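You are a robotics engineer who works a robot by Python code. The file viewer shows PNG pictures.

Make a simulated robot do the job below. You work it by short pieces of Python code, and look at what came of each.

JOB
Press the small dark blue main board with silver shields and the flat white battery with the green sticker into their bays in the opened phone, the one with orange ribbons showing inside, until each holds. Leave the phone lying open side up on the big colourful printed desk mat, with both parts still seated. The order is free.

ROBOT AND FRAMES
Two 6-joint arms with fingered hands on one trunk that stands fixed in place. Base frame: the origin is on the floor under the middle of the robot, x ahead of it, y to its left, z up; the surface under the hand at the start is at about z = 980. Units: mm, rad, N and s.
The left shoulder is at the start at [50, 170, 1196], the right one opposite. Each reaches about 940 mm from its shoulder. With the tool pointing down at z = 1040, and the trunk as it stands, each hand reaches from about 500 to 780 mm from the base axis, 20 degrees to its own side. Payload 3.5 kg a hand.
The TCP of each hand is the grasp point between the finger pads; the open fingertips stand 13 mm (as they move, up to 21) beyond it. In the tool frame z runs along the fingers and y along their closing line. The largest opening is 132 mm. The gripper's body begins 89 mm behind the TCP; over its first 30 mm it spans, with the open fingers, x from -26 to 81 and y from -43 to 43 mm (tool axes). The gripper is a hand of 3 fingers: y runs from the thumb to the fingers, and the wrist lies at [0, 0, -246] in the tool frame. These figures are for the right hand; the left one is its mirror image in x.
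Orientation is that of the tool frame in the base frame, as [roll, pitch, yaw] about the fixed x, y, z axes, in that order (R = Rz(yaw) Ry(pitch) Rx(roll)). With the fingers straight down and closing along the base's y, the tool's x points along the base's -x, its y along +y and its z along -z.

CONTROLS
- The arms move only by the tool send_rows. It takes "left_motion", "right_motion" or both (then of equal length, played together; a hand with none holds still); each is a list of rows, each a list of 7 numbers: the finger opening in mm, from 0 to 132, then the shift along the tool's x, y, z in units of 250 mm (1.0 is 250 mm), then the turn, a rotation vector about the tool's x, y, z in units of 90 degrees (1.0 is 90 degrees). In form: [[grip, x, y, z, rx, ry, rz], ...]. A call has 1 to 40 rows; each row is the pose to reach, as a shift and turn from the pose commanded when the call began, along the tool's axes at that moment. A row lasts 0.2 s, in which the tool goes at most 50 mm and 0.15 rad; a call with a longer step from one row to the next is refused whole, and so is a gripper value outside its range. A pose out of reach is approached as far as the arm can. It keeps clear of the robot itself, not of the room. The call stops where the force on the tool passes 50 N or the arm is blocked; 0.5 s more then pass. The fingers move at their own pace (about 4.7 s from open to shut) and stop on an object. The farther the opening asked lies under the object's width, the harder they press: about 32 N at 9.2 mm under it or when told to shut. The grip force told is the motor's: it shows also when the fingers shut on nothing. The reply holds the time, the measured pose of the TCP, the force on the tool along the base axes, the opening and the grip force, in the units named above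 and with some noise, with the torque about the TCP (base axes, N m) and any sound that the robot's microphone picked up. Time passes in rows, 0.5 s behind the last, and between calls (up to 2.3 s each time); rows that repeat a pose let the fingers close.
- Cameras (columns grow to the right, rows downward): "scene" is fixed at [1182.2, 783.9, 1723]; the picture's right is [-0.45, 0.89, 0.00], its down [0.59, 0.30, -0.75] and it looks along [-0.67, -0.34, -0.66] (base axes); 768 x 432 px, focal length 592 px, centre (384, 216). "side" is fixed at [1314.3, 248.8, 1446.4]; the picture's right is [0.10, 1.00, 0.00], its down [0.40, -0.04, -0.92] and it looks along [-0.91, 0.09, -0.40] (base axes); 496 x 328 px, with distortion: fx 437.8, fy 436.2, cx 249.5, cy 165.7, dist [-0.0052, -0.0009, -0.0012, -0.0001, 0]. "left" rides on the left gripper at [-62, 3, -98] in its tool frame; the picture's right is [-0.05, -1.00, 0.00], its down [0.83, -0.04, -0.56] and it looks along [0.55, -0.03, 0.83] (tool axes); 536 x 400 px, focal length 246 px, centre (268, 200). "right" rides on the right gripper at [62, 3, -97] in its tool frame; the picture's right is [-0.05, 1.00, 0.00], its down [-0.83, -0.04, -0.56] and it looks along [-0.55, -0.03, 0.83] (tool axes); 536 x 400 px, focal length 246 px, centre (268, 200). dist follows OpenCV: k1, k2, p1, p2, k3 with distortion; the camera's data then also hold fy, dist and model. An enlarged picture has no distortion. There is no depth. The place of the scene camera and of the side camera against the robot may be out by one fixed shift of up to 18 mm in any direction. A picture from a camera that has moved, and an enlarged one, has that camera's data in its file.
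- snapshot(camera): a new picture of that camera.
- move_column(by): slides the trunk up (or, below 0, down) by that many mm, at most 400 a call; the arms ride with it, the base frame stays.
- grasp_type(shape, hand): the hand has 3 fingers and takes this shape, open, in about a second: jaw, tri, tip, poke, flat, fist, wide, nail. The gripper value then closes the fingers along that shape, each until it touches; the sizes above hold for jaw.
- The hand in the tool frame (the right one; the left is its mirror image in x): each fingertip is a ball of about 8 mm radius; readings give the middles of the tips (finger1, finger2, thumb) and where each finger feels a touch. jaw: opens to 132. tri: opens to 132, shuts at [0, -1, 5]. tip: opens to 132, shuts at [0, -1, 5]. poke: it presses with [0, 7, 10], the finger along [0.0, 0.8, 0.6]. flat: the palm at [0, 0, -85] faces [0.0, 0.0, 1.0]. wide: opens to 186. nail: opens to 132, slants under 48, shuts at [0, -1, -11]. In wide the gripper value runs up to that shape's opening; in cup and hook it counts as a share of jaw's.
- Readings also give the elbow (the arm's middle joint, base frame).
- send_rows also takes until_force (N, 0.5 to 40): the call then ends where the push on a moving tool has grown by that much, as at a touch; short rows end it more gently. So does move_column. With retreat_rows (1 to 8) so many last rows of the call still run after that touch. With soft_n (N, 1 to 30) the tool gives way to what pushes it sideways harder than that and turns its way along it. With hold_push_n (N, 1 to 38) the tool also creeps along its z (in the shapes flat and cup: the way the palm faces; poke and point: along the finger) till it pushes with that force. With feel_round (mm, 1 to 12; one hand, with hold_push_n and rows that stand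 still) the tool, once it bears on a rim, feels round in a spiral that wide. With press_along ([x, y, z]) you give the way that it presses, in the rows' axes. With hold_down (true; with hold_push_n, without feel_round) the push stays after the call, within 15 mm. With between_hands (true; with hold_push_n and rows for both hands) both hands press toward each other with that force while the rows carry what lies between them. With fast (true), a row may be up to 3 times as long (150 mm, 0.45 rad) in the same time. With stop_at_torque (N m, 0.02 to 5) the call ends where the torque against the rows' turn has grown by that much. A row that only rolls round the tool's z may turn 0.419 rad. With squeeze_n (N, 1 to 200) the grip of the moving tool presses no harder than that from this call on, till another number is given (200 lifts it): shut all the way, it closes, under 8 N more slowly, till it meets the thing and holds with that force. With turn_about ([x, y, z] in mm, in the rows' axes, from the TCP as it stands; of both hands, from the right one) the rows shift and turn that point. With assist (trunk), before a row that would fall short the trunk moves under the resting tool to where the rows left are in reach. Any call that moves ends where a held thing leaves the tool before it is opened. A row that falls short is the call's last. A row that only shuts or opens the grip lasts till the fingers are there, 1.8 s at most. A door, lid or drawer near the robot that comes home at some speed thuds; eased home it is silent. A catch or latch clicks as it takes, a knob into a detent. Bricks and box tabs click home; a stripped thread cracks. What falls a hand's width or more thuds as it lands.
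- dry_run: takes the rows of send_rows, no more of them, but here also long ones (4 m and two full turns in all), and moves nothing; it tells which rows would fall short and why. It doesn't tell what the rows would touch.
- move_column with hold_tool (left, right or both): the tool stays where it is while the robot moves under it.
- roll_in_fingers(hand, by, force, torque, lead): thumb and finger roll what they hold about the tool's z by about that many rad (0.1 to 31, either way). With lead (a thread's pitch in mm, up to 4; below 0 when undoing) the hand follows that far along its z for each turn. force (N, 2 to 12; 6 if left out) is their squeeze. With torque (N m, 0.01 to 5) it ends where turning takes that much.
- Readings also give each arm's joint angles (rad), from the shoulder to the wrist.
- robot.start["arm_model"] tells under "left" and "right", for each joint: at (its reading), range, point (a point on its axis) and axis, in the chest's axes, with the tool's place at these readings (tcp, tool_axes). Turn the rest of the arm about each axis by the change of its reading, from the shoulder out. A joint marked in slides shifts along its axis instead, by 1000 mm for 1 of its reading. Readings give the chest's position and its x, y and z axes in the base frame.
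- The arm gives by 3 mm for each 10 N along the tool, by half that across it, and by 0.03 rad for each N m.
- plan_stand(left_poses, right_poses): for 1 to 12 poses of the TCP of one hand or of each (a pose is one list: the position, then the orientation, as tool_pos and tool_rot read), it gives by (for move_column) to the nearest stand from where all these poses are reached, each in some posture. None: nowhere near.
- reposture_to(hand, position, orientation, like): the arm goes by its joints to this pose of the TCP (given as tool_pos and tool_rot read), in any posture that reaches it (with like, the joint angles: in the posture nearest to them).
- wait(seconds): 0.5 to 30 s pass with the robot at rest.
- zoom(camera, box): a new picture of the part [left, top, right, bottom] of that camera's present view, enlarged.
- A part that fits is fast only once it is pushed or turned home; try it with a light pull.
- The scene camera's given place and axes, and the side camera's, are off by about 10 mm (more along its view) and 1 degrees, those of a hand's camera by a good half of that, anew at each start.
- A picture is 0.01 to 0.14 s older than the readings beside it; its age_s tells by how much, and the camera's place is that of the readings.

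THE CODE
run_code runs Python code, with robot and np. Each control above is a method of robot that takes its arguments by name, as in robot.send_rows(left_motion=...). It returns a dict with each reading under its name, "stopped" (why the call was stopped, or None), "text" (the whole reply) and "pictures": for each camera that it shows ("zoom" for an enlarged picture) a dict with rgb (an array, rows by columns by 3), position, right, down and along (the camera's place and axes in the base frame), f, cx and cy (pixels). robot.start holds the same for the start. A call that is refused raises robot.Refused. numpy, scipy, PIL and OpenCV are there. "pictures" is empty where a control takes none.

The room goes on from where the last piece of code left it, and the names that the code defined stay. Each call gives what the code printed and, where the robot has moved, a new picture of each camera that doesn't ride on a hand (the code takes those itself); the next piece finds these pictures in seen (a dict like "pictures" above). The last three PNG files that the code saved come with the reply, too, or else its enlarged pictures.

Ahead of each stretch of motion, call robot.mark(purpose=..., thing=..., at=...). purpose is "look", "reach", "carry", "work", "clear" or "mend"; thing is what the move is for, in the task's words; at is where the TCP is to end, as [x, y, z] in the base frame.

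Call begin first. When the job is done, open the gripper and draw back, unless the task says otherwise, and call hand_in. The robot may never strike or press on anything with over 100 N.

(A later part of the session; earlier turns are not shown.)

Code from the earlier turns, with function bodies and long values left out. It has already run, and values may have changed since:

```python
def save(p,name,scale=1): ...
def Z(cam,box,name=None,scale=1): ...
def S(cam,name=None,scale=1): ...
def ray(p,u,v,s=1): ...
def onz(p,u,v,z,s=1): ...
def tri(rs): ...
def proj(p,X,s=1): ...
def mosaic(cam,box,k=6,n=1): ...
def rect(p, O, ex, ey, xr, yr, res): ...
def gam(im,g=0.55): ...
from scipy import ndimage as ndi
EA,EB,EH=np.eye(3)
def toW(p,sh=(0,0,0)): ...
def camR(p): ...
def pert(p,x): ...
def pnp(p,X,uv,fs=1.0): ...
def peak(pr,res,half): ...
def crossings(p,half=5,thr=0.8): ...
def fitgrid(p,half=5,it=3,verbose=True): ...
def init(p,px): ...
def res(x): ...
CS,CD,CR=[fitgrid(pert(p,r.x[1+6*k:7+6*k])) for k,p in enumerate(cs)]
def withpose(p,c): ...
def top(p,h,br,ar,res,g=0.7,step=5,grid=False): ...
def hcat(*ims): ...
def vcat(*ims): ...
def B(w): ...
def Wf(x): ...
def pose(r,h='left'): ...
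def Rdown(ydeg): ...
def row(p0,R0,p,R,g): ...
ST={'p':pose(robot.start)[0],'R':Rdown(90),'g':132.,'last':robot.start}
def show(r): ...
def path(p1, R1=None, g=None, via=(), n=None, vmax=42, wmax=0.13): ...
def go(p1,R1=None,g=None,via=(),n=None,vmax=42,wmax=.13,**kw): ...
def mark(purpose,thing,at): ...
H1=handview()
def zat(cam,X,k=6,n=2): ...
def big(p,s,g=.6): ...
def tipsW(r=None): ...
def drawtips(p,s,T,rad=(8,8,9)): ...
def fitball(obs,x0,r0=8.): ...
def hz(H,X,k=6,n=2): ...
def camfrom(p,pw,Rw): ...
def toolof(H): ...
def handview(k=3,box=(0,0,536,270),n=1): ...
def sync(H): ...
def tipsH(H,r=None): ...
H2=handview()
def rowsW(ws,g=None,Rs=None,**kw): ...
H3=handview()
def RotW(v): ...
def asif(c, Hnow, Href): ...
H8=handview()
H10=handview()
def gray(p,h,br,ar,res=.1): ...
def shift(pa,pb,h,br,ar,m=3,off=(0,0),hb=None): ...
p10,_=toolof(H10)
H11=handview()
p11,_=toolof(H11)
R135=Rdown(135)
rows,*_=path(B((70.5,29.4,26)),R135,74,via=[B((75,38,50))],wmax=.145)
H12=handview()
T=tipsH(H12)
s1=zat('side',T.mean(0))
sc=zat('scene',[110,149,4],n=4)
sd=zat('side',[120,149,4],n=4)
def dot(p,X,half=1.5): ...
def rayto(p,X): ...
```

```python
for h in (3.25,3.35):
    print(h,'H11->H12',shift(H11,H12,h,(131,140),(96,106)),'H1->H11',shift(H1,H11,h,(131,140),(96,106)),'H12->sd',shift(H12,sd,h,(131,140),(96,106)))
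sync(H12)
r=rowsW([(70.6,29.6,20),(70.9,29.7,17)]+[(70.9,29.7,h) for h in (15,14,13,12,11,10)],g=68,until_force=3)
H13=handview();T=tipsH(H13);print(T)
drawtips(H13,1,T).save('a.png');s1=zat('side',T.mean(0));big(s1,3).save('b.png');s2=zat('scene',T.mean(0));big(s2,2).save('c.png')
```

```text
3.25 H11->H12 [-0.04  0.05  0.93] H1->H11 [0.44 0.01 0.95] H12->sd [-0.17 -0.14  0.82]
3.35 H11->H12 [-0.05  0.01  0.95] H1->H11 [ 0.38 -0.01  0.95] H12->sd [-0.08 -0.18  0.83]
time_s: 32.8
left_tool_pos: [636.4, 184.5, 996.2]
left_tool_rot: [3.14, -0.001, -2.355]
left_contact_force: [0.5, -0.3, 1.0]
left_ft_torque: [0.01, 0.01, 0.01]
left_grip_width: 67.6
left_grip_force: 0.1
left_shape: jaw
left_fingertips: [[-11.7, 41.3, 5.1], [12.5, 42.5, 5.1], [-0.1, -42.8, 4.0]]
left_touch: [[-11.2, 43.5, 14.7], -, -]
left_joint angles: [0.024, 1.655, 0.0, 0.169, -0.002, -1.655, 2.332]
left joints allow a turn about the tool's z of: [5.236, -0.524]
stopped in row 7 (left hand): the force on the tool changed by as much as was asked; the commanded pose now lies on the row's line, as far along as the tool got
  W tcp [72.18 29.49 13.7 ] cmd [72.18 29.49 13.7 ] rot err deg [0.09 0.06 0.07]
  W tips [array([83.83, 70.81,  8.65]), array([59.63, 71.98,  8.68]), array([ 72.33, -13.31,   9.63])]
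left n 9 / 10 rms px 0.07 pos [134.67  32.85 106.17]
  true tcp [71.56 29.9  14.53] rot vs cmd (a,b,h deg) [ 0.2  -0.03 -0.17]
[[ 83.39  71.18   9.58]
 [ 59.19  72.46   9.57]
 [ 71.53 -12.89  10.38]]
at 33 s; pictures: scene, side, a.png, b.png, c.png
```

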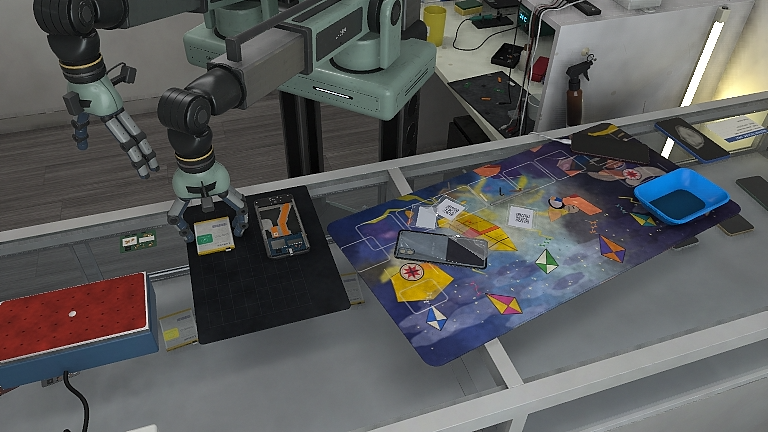

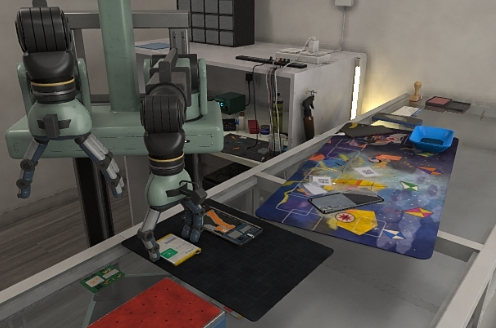

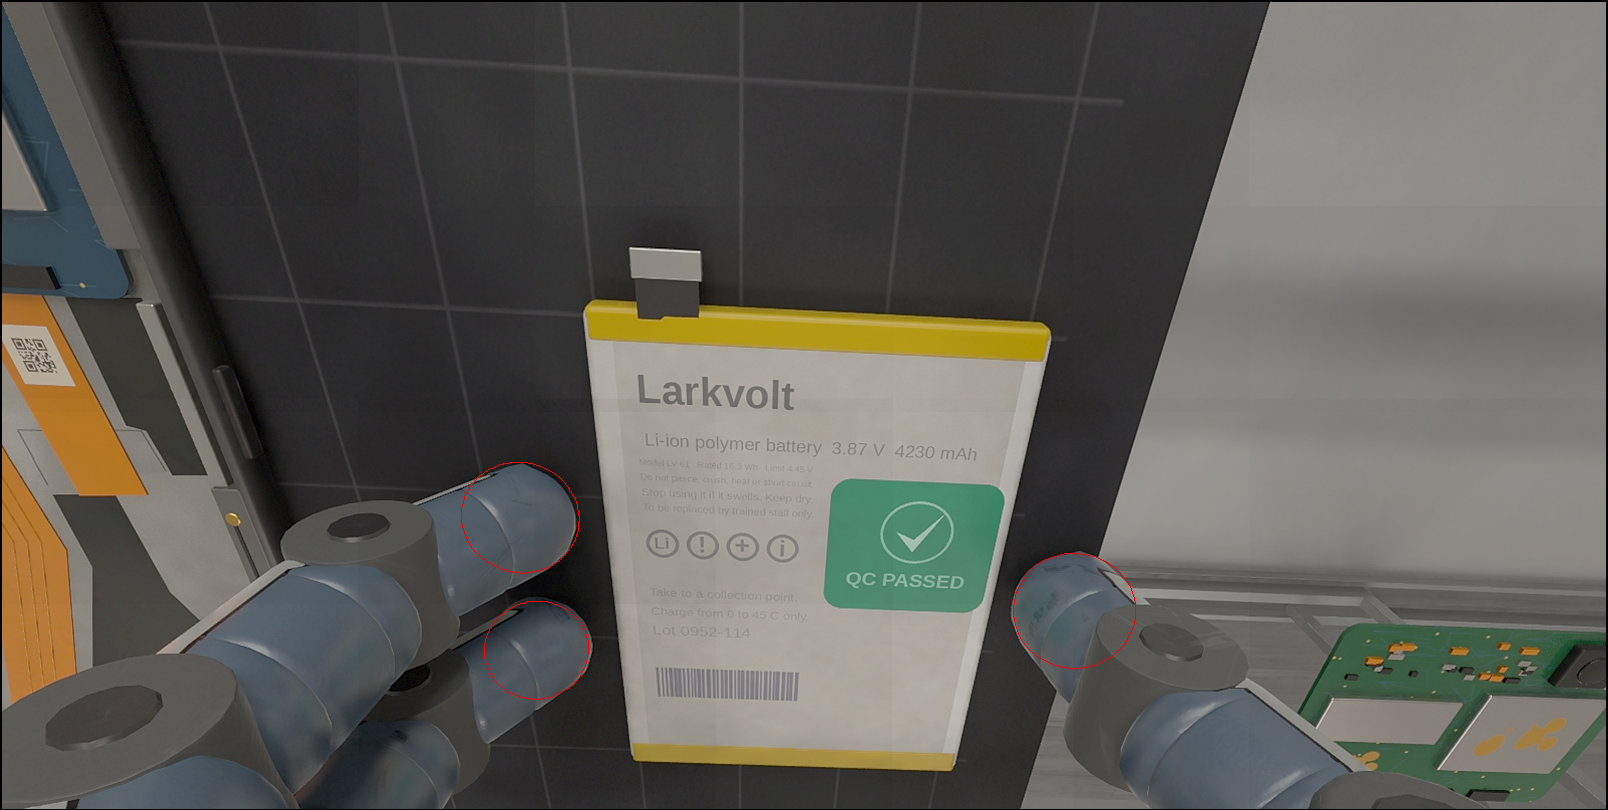

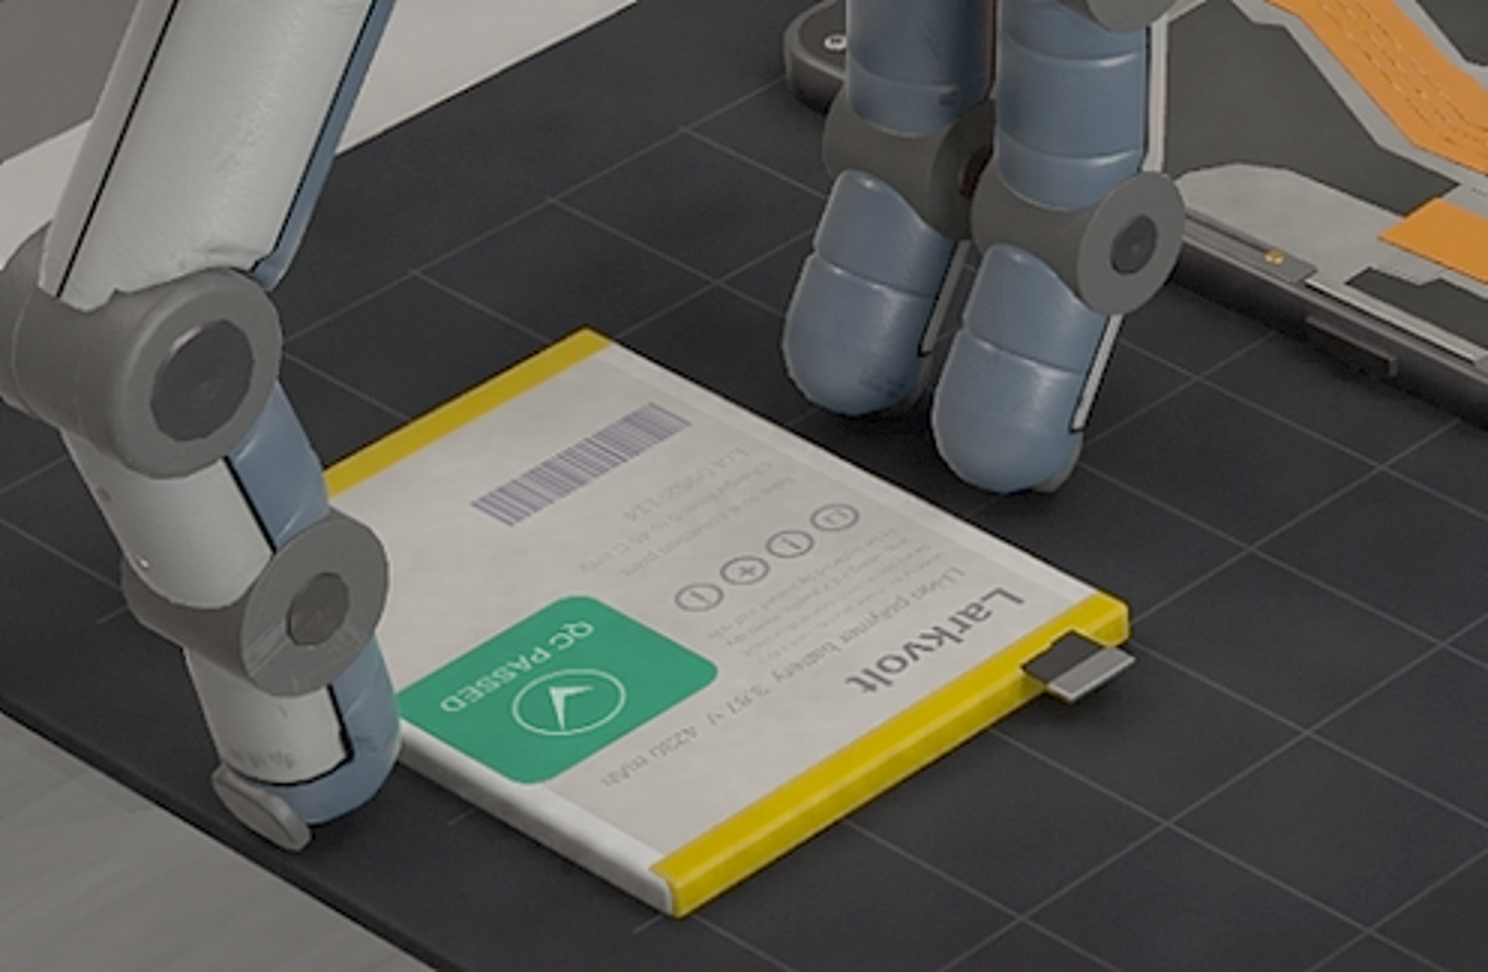

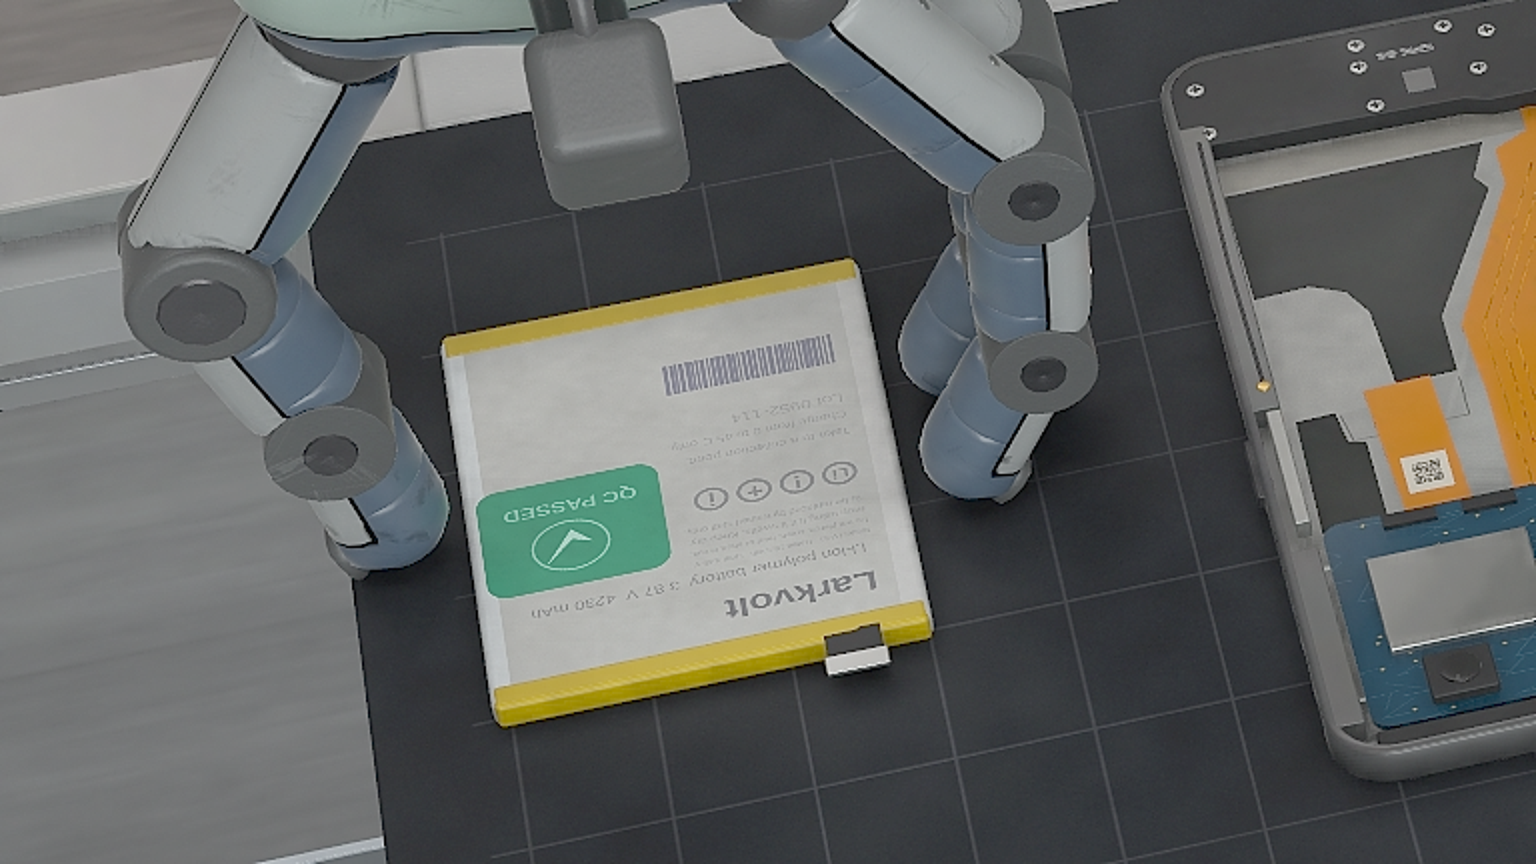

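```python
sync(H13);p13,_=toolof(H13);w=p13+[-.6,-.2,-.6]
r=rowsW([w]*5,g=[68,68,45,45,45],squeeze_n=10,hold_push_n=5)
H14=handview();T=tipsH(H14);print(T)
drawtips(H14,1,T).save('a.png');s1=zat('side',T.mean(0));big(s1,3).save('b.png');s2=zat('scene',T.mean(0));big(s2,2).save('c.png')
print(shift(H13,H14,4.25,(28,56),(72,105)),shift(H13,H14,4.25,(28,56),(43,66)))
```

```text
time_s: 34.4
left_tool_pos: [634.2, 185.0, 997.3]
left_tool_rot: [3.139, 0.002, -2.355]
left_contact_force: [-1.3, 1.9, 5.0]
left_mean force: [-0.32, 1.41, 5.08]
left_ft_torque: [0.05, 0.04, -0.05]
left_grip_width: 54.8
left_grip_force: 5.2
left_shape: jaw
left_fingertips: [[-11.7, 35.6, 5.6], [12.4, 36.2, 5.5], [0.7, -35.0, 4.3]]
left_touch: [[-10.8, 34.2, 10.5], [11.9, 32.9, 10.3], [-0.3, -31.1, 9.4]]
left_joint angles: [0.024, 1.653, 0.0, 0.168, -0.002, -1.653, 2.332]
left joints allow a turn about the tool's z of: [5.236, -0.524]
  W tcp [70.98 31.4  14.8 ] cmd [70.98 31.4  14.8 ] rot err deg [ 0.15 -0.11  0.07]
  W tips [array([82.65, 67.03,  9.32]), array([58.55, 67.6 ,  9.37]), array([70.33, -3.59, 10.41])]
left n 7 / 8 rms px 0.04 pos [134.08  33.69 105.79]
  true tcp [71.06 30.73 14.09] rot vs cmd (a,b,h deg) [ 0.18 -0.08 -0.2 ]
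[[82.89 66.31  8.62]
 [58.79 67.    8.69]
 [70.24 -4.25  9.68]]
[0.01 2.39 0.99] [0.03 2.35 0.94]
at 34 s; pictures: scene, side, a.png, b.png, c.png
```

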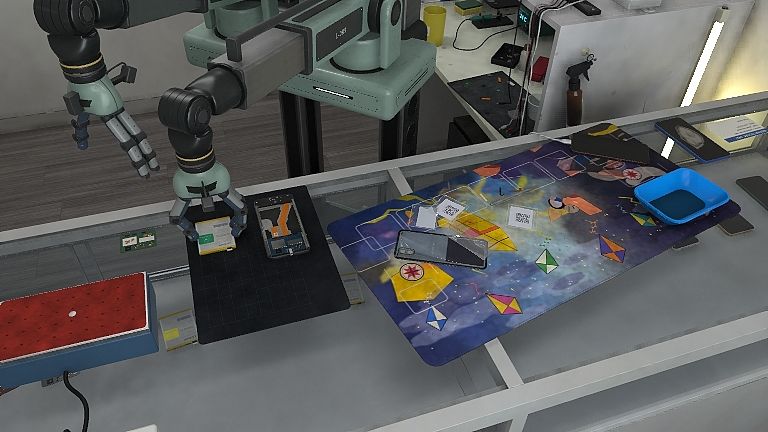

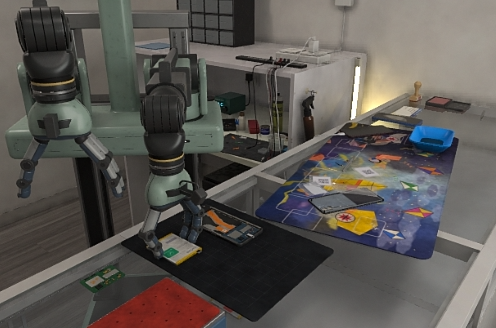

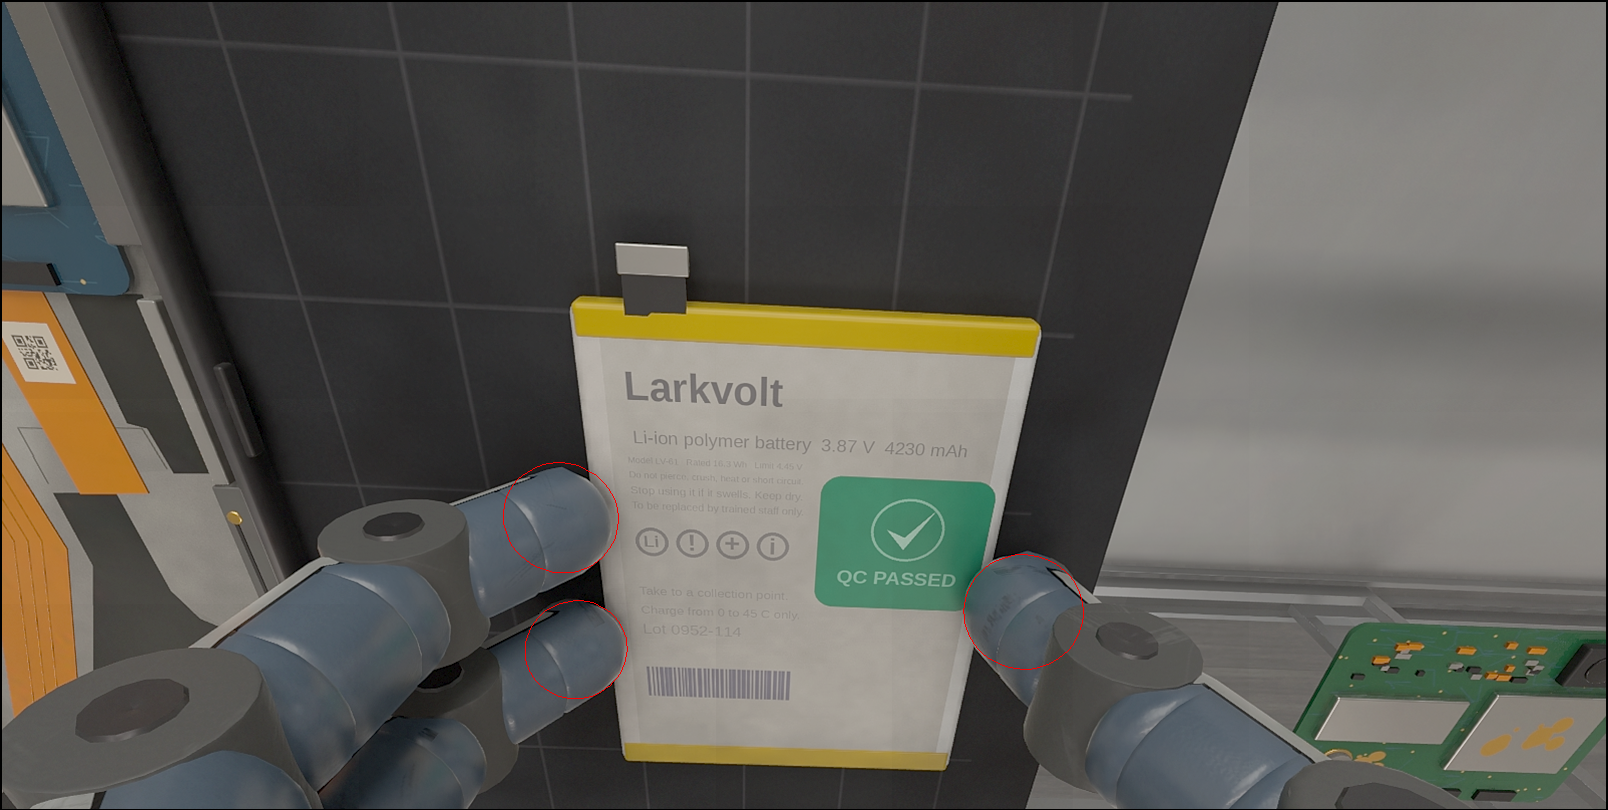

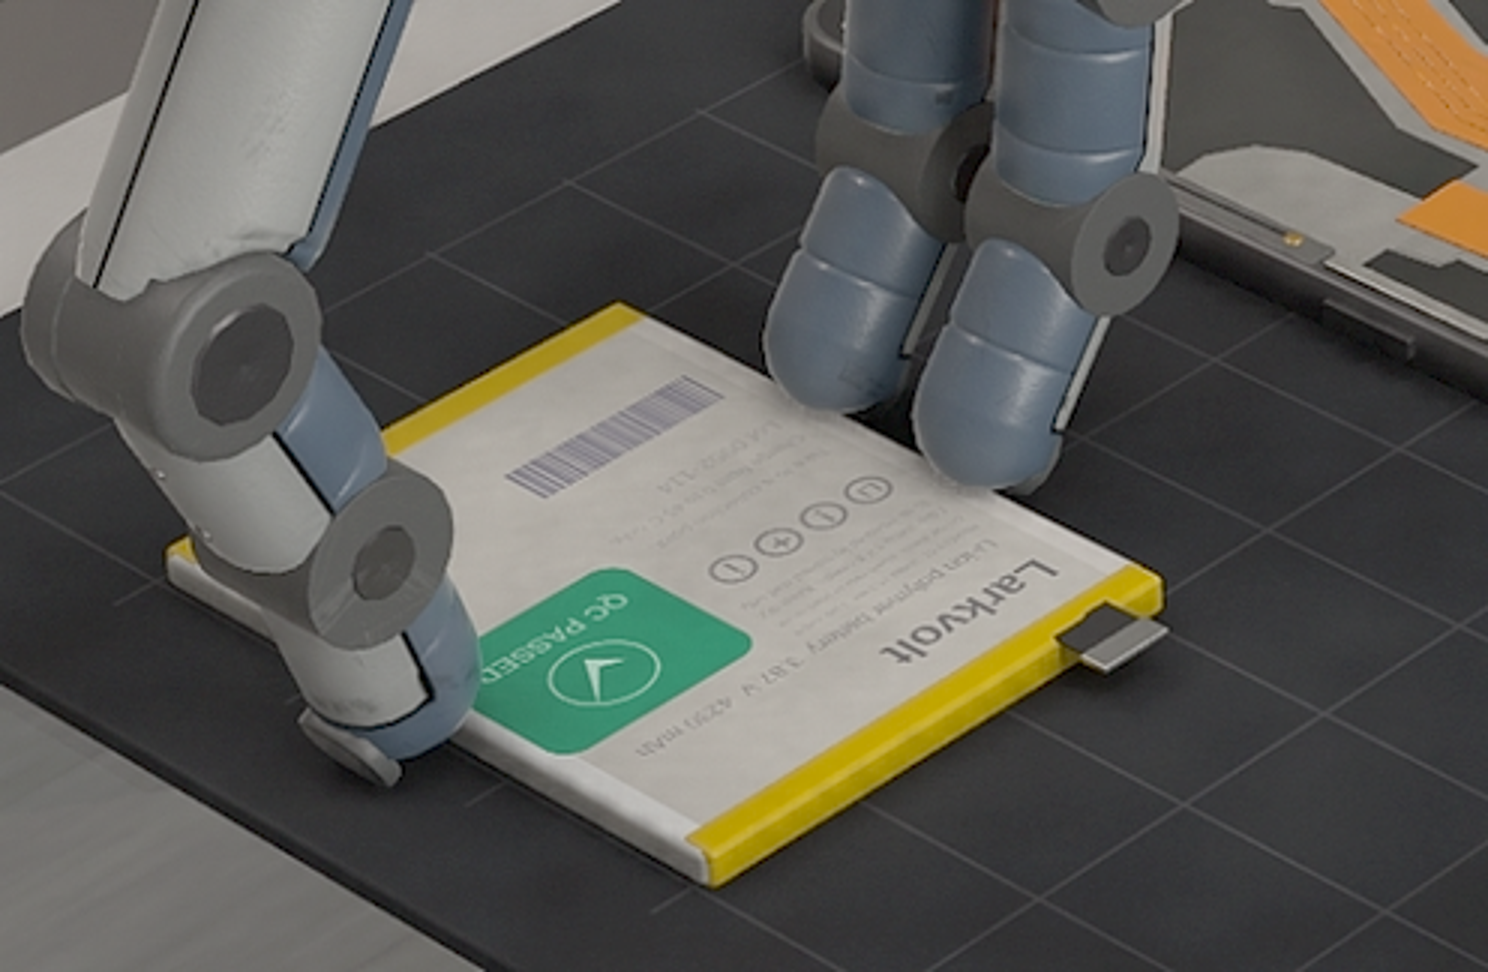

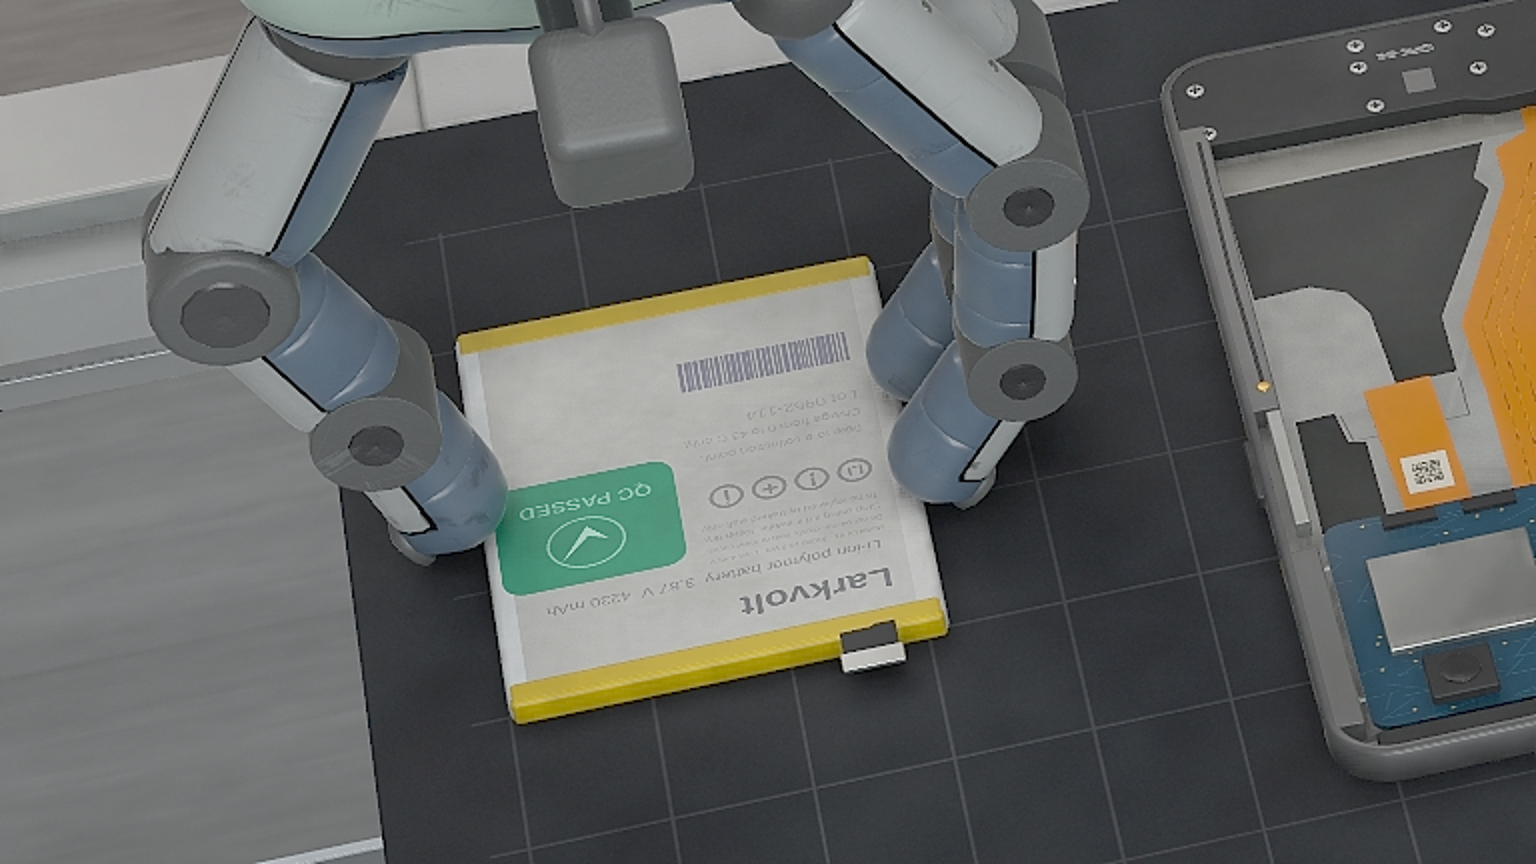

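```python
sync(H14);p14,_=toolof(H14)
mark('carry','battery',B((66.9,148.6,20)))
r=rowsW([p14+[0,0,d] for d in (1,2.5,5,8,11,14)])
H15=handview();T=tipsH(H15);print(T)
drawtips(H15,1,T).save('a.png');s1=zat('side',T.mean(0));big(s1,3).save('b.png');s2=zat('scene',T.mean(0));big(s2,2).save('c.png')
```

```text
time_s: 36.2
left_tool_pos: [636.0, 183.6, 1009.8]
left_tool_rot: [3.141, 0.0, -2.355]
left_contact_force: [-0.8, -0.5, 0.1]
left_ft_torque: [0.01, -0.02, 0.02]
left_grip_width: 43.9
left_grip_force: 0.1
left_shape: jaw
left_fingertips: [[-13.2, 30.8, 4.9], [11.9, 29.5, 5.2], [0.1, -29.7, 3.8]]
left_joint angles: [0.024, 1.674, 0.0, 0.169, 0.0, -1.674, 2.334]
left joints allow a turn about the tool's z of: [5.236, -0.524]
  W tcp [71.26 29.13 27.3 ] cmd [71.06 30.73 28.09] rot err deg [0.03 0.   0.07]
  W tips [array([84.43, 59.95, 22.42]), array([59.33, 58.62, 22.12]), array([71.2 , -0.56, 23.48])]
left n 12 / 14 rms px 0.07 pos [133.6   33.16 118.07]
  true tcp [70.48 30.02 26.44] rot vs cmd (a,b,h deg) [ 0.06 -0.02 -0.21]
[[83.8  60.77 21.58]
 [58.69 59.57 21.27]
 [70.28  0.32 22.61]]
at 36 s; pictures: scene, side, a.png, b.png, c.png
```

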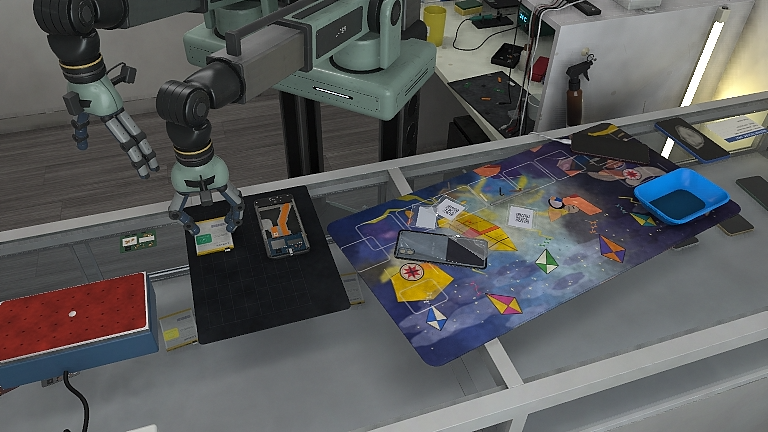

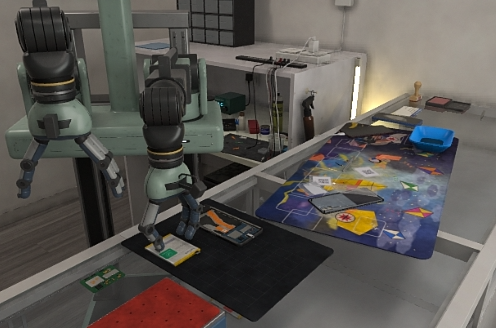

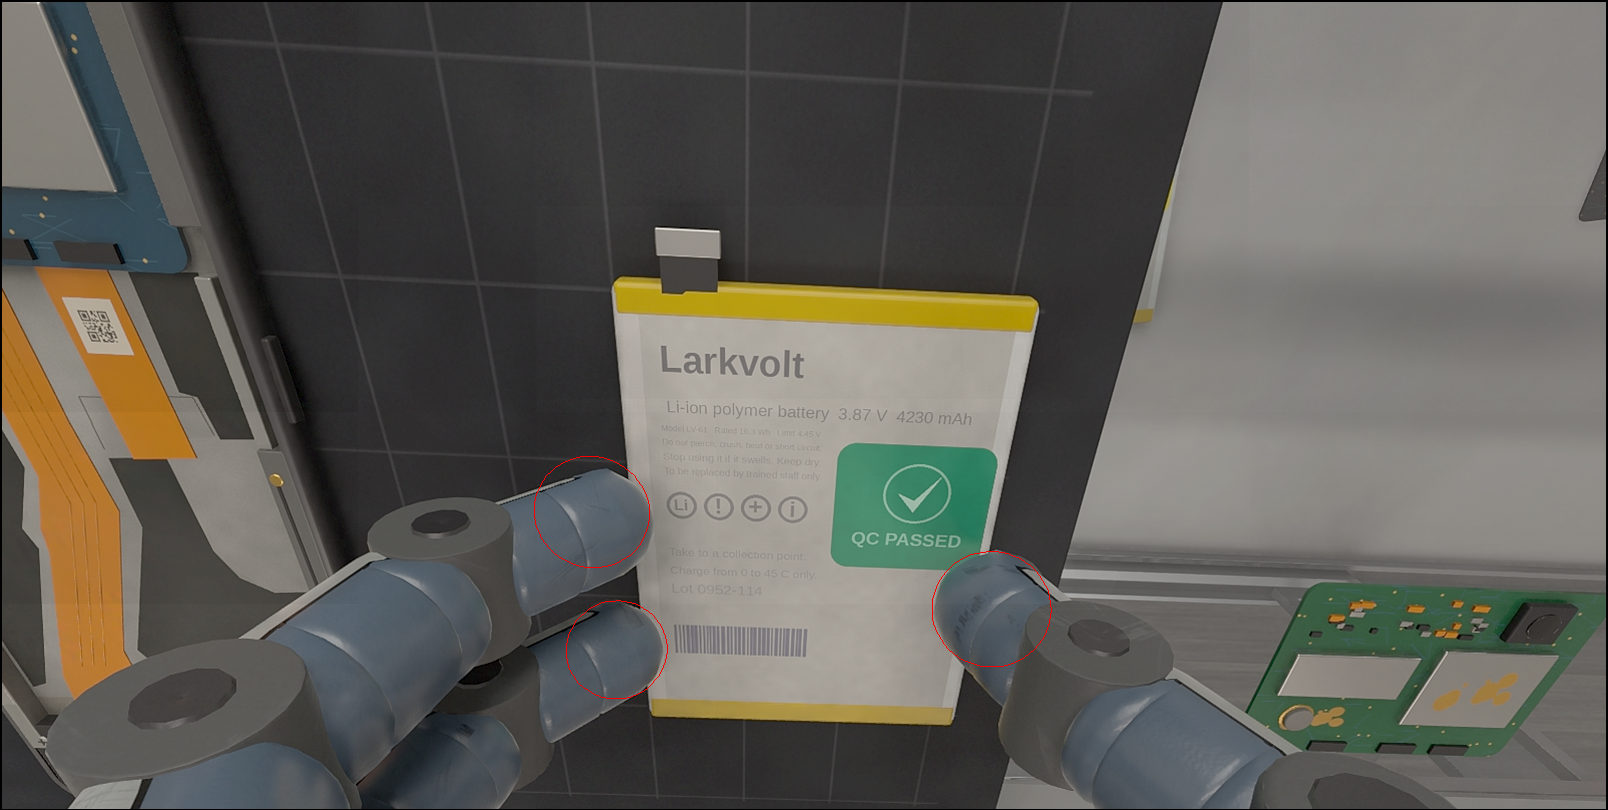

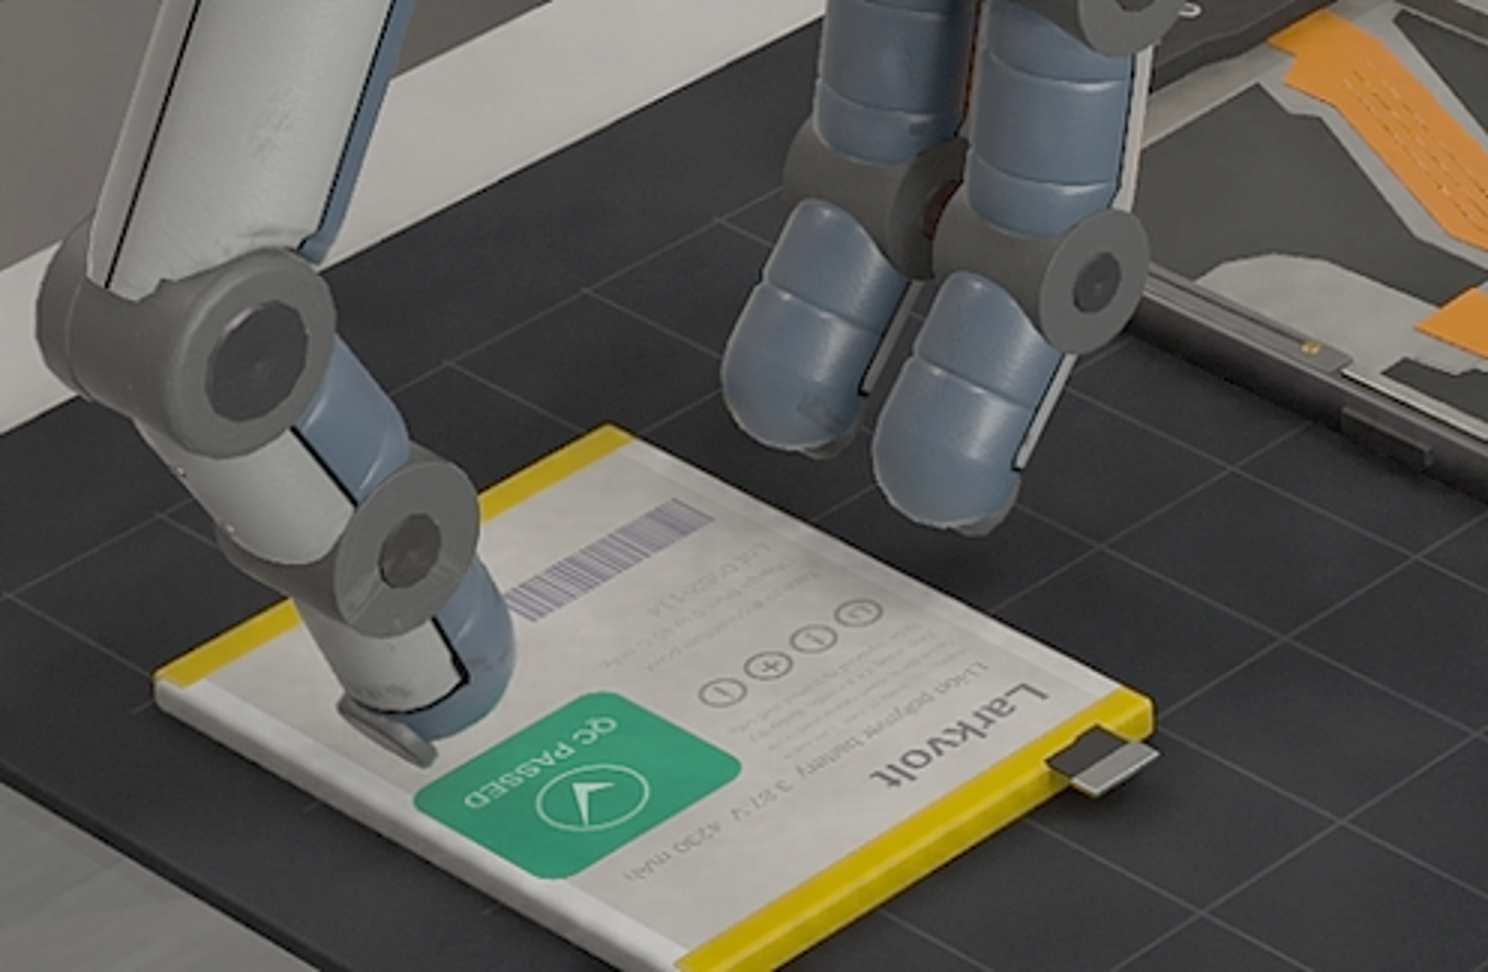

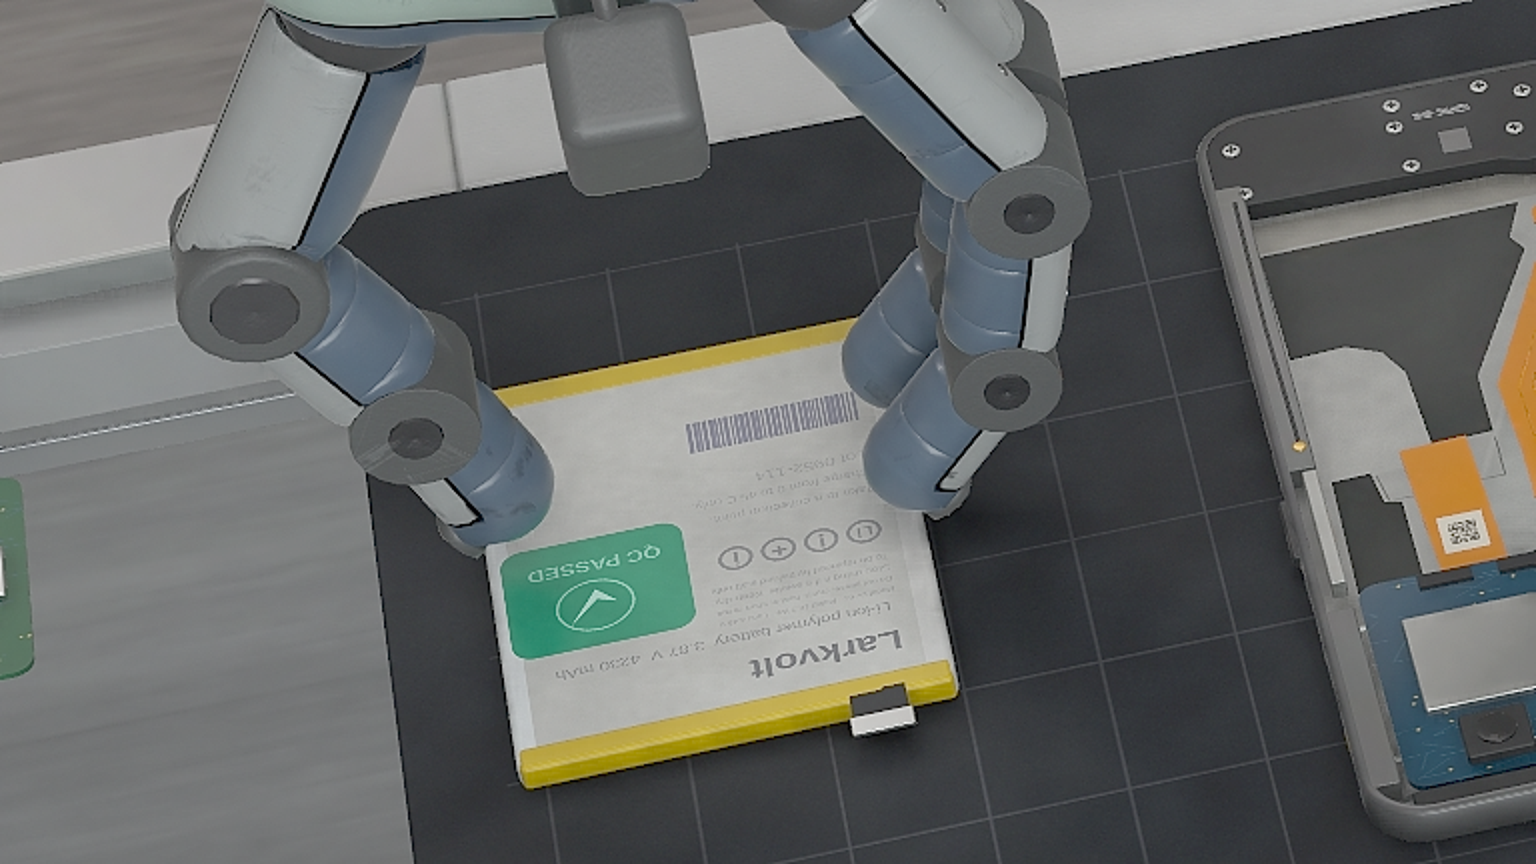

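```python
print('battery shift',shift(H13,H15,4.25,(28,56),(72,105)),shift(H13,H15,4.25,(28,50),(43,54)))
sync(H15);p15,_=toolof(H15)
mark('mend','battery',B((70.6,28.2,3)))
show(robot.grasp_type(shape='nail',hand='left'));ST['g']=132
r=rowsW([p15,p15],g=[63,63],squeeze_n=10)
H16=handview();T=tipsH(H16);print(T)
drawtips(H16,1,T).save('a.png');s1=zat('side',T.mean(0));big(s1,3).save('b.png');s2=zat('scene',T.mean(0));big(s2,2).save('c.png')
```

```text
battery shift [-0.12 -1.35  0.97] [-0.16 -1.47  0.96]
time_s: 37.2
left_tool_pos: [635.7, 183.4, 1010.0]
left_tool_rot: [3.141, 0.0, -2.355]
left_contact_force: [-0.1, 0.5, -0.1]
left_ft_torque: [0.0, 0.01, 0.01]
left_grip_width: 131.5
left_grip_force: 0.1
left_shape: nail
left_fingertips: [[-12.0, 73.3, 5.6], [12.3, 73.0, 5.4], [-0.2, -72.8, 5.1]]
left_joint angles: [0.023, 1.674, 0.0, 0.168, 0.0, -1.674, 2.334]
  W tcp [70.91 29.21 27.5 ] cmd [70.48 30.02 26.44] rot err deg [0.03 0.   0.07]
  W tips [array([ 82.82, 102.52,  21.94]), array([ 58.52, 102.19,  22.14]), array([ 71.2 , -43.59,  22.36])]
time_s: 39.0
left_tool_pos: [635.7, 183.4, 1010.0]
left_tool_rot: [3.141, 0.0, -2.355]
left_contact_force: [0.2, 0.1, -0.1]
left_mean force: [-0.11, -0.12, -0.1]
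left_ft_torque: [0.02, 0.01, -0.02]
left_grip_width: 63.8
left_grip_force: 0.1
left_shape: nail
left_fingertips: [[-11.6, 39.2, -1.3], [12.2, 39.0, -0.5], [0.3, -41.3, -1.6]]
left_joint angles: [0.023, 1.674, 0.0, 0.168, 0.0, -1.674, 2.334]
left joints allow a turn about the tool's z of: [5.236, -0.524]
  W tcp [70.91 29.21 27.5 ] cmd [70.48 30.02 26.44] rot err deg [0.03 0.   0.07]
  W tips [array([82.46, 68.42, 28.82]), array([58.66, 68.19, 28.02]), array([ 70.66, -12.1 ,  29.08])]
left n 13 / 14 rms px 0.08 pos [133.38  33.17 118.17]
  true tcp [70.26 30.02 26.54] rot vs cmd (a,b,h deg) [ 0.05 -0.02 -0.21]
[[ 82.    69.17  27.88]
 [ 58.2   69.06  27.07]
 [ 69.81 -11.28  28.11]]
at 39 s; pictures: scene, side, a.png, b.png, c.png
```

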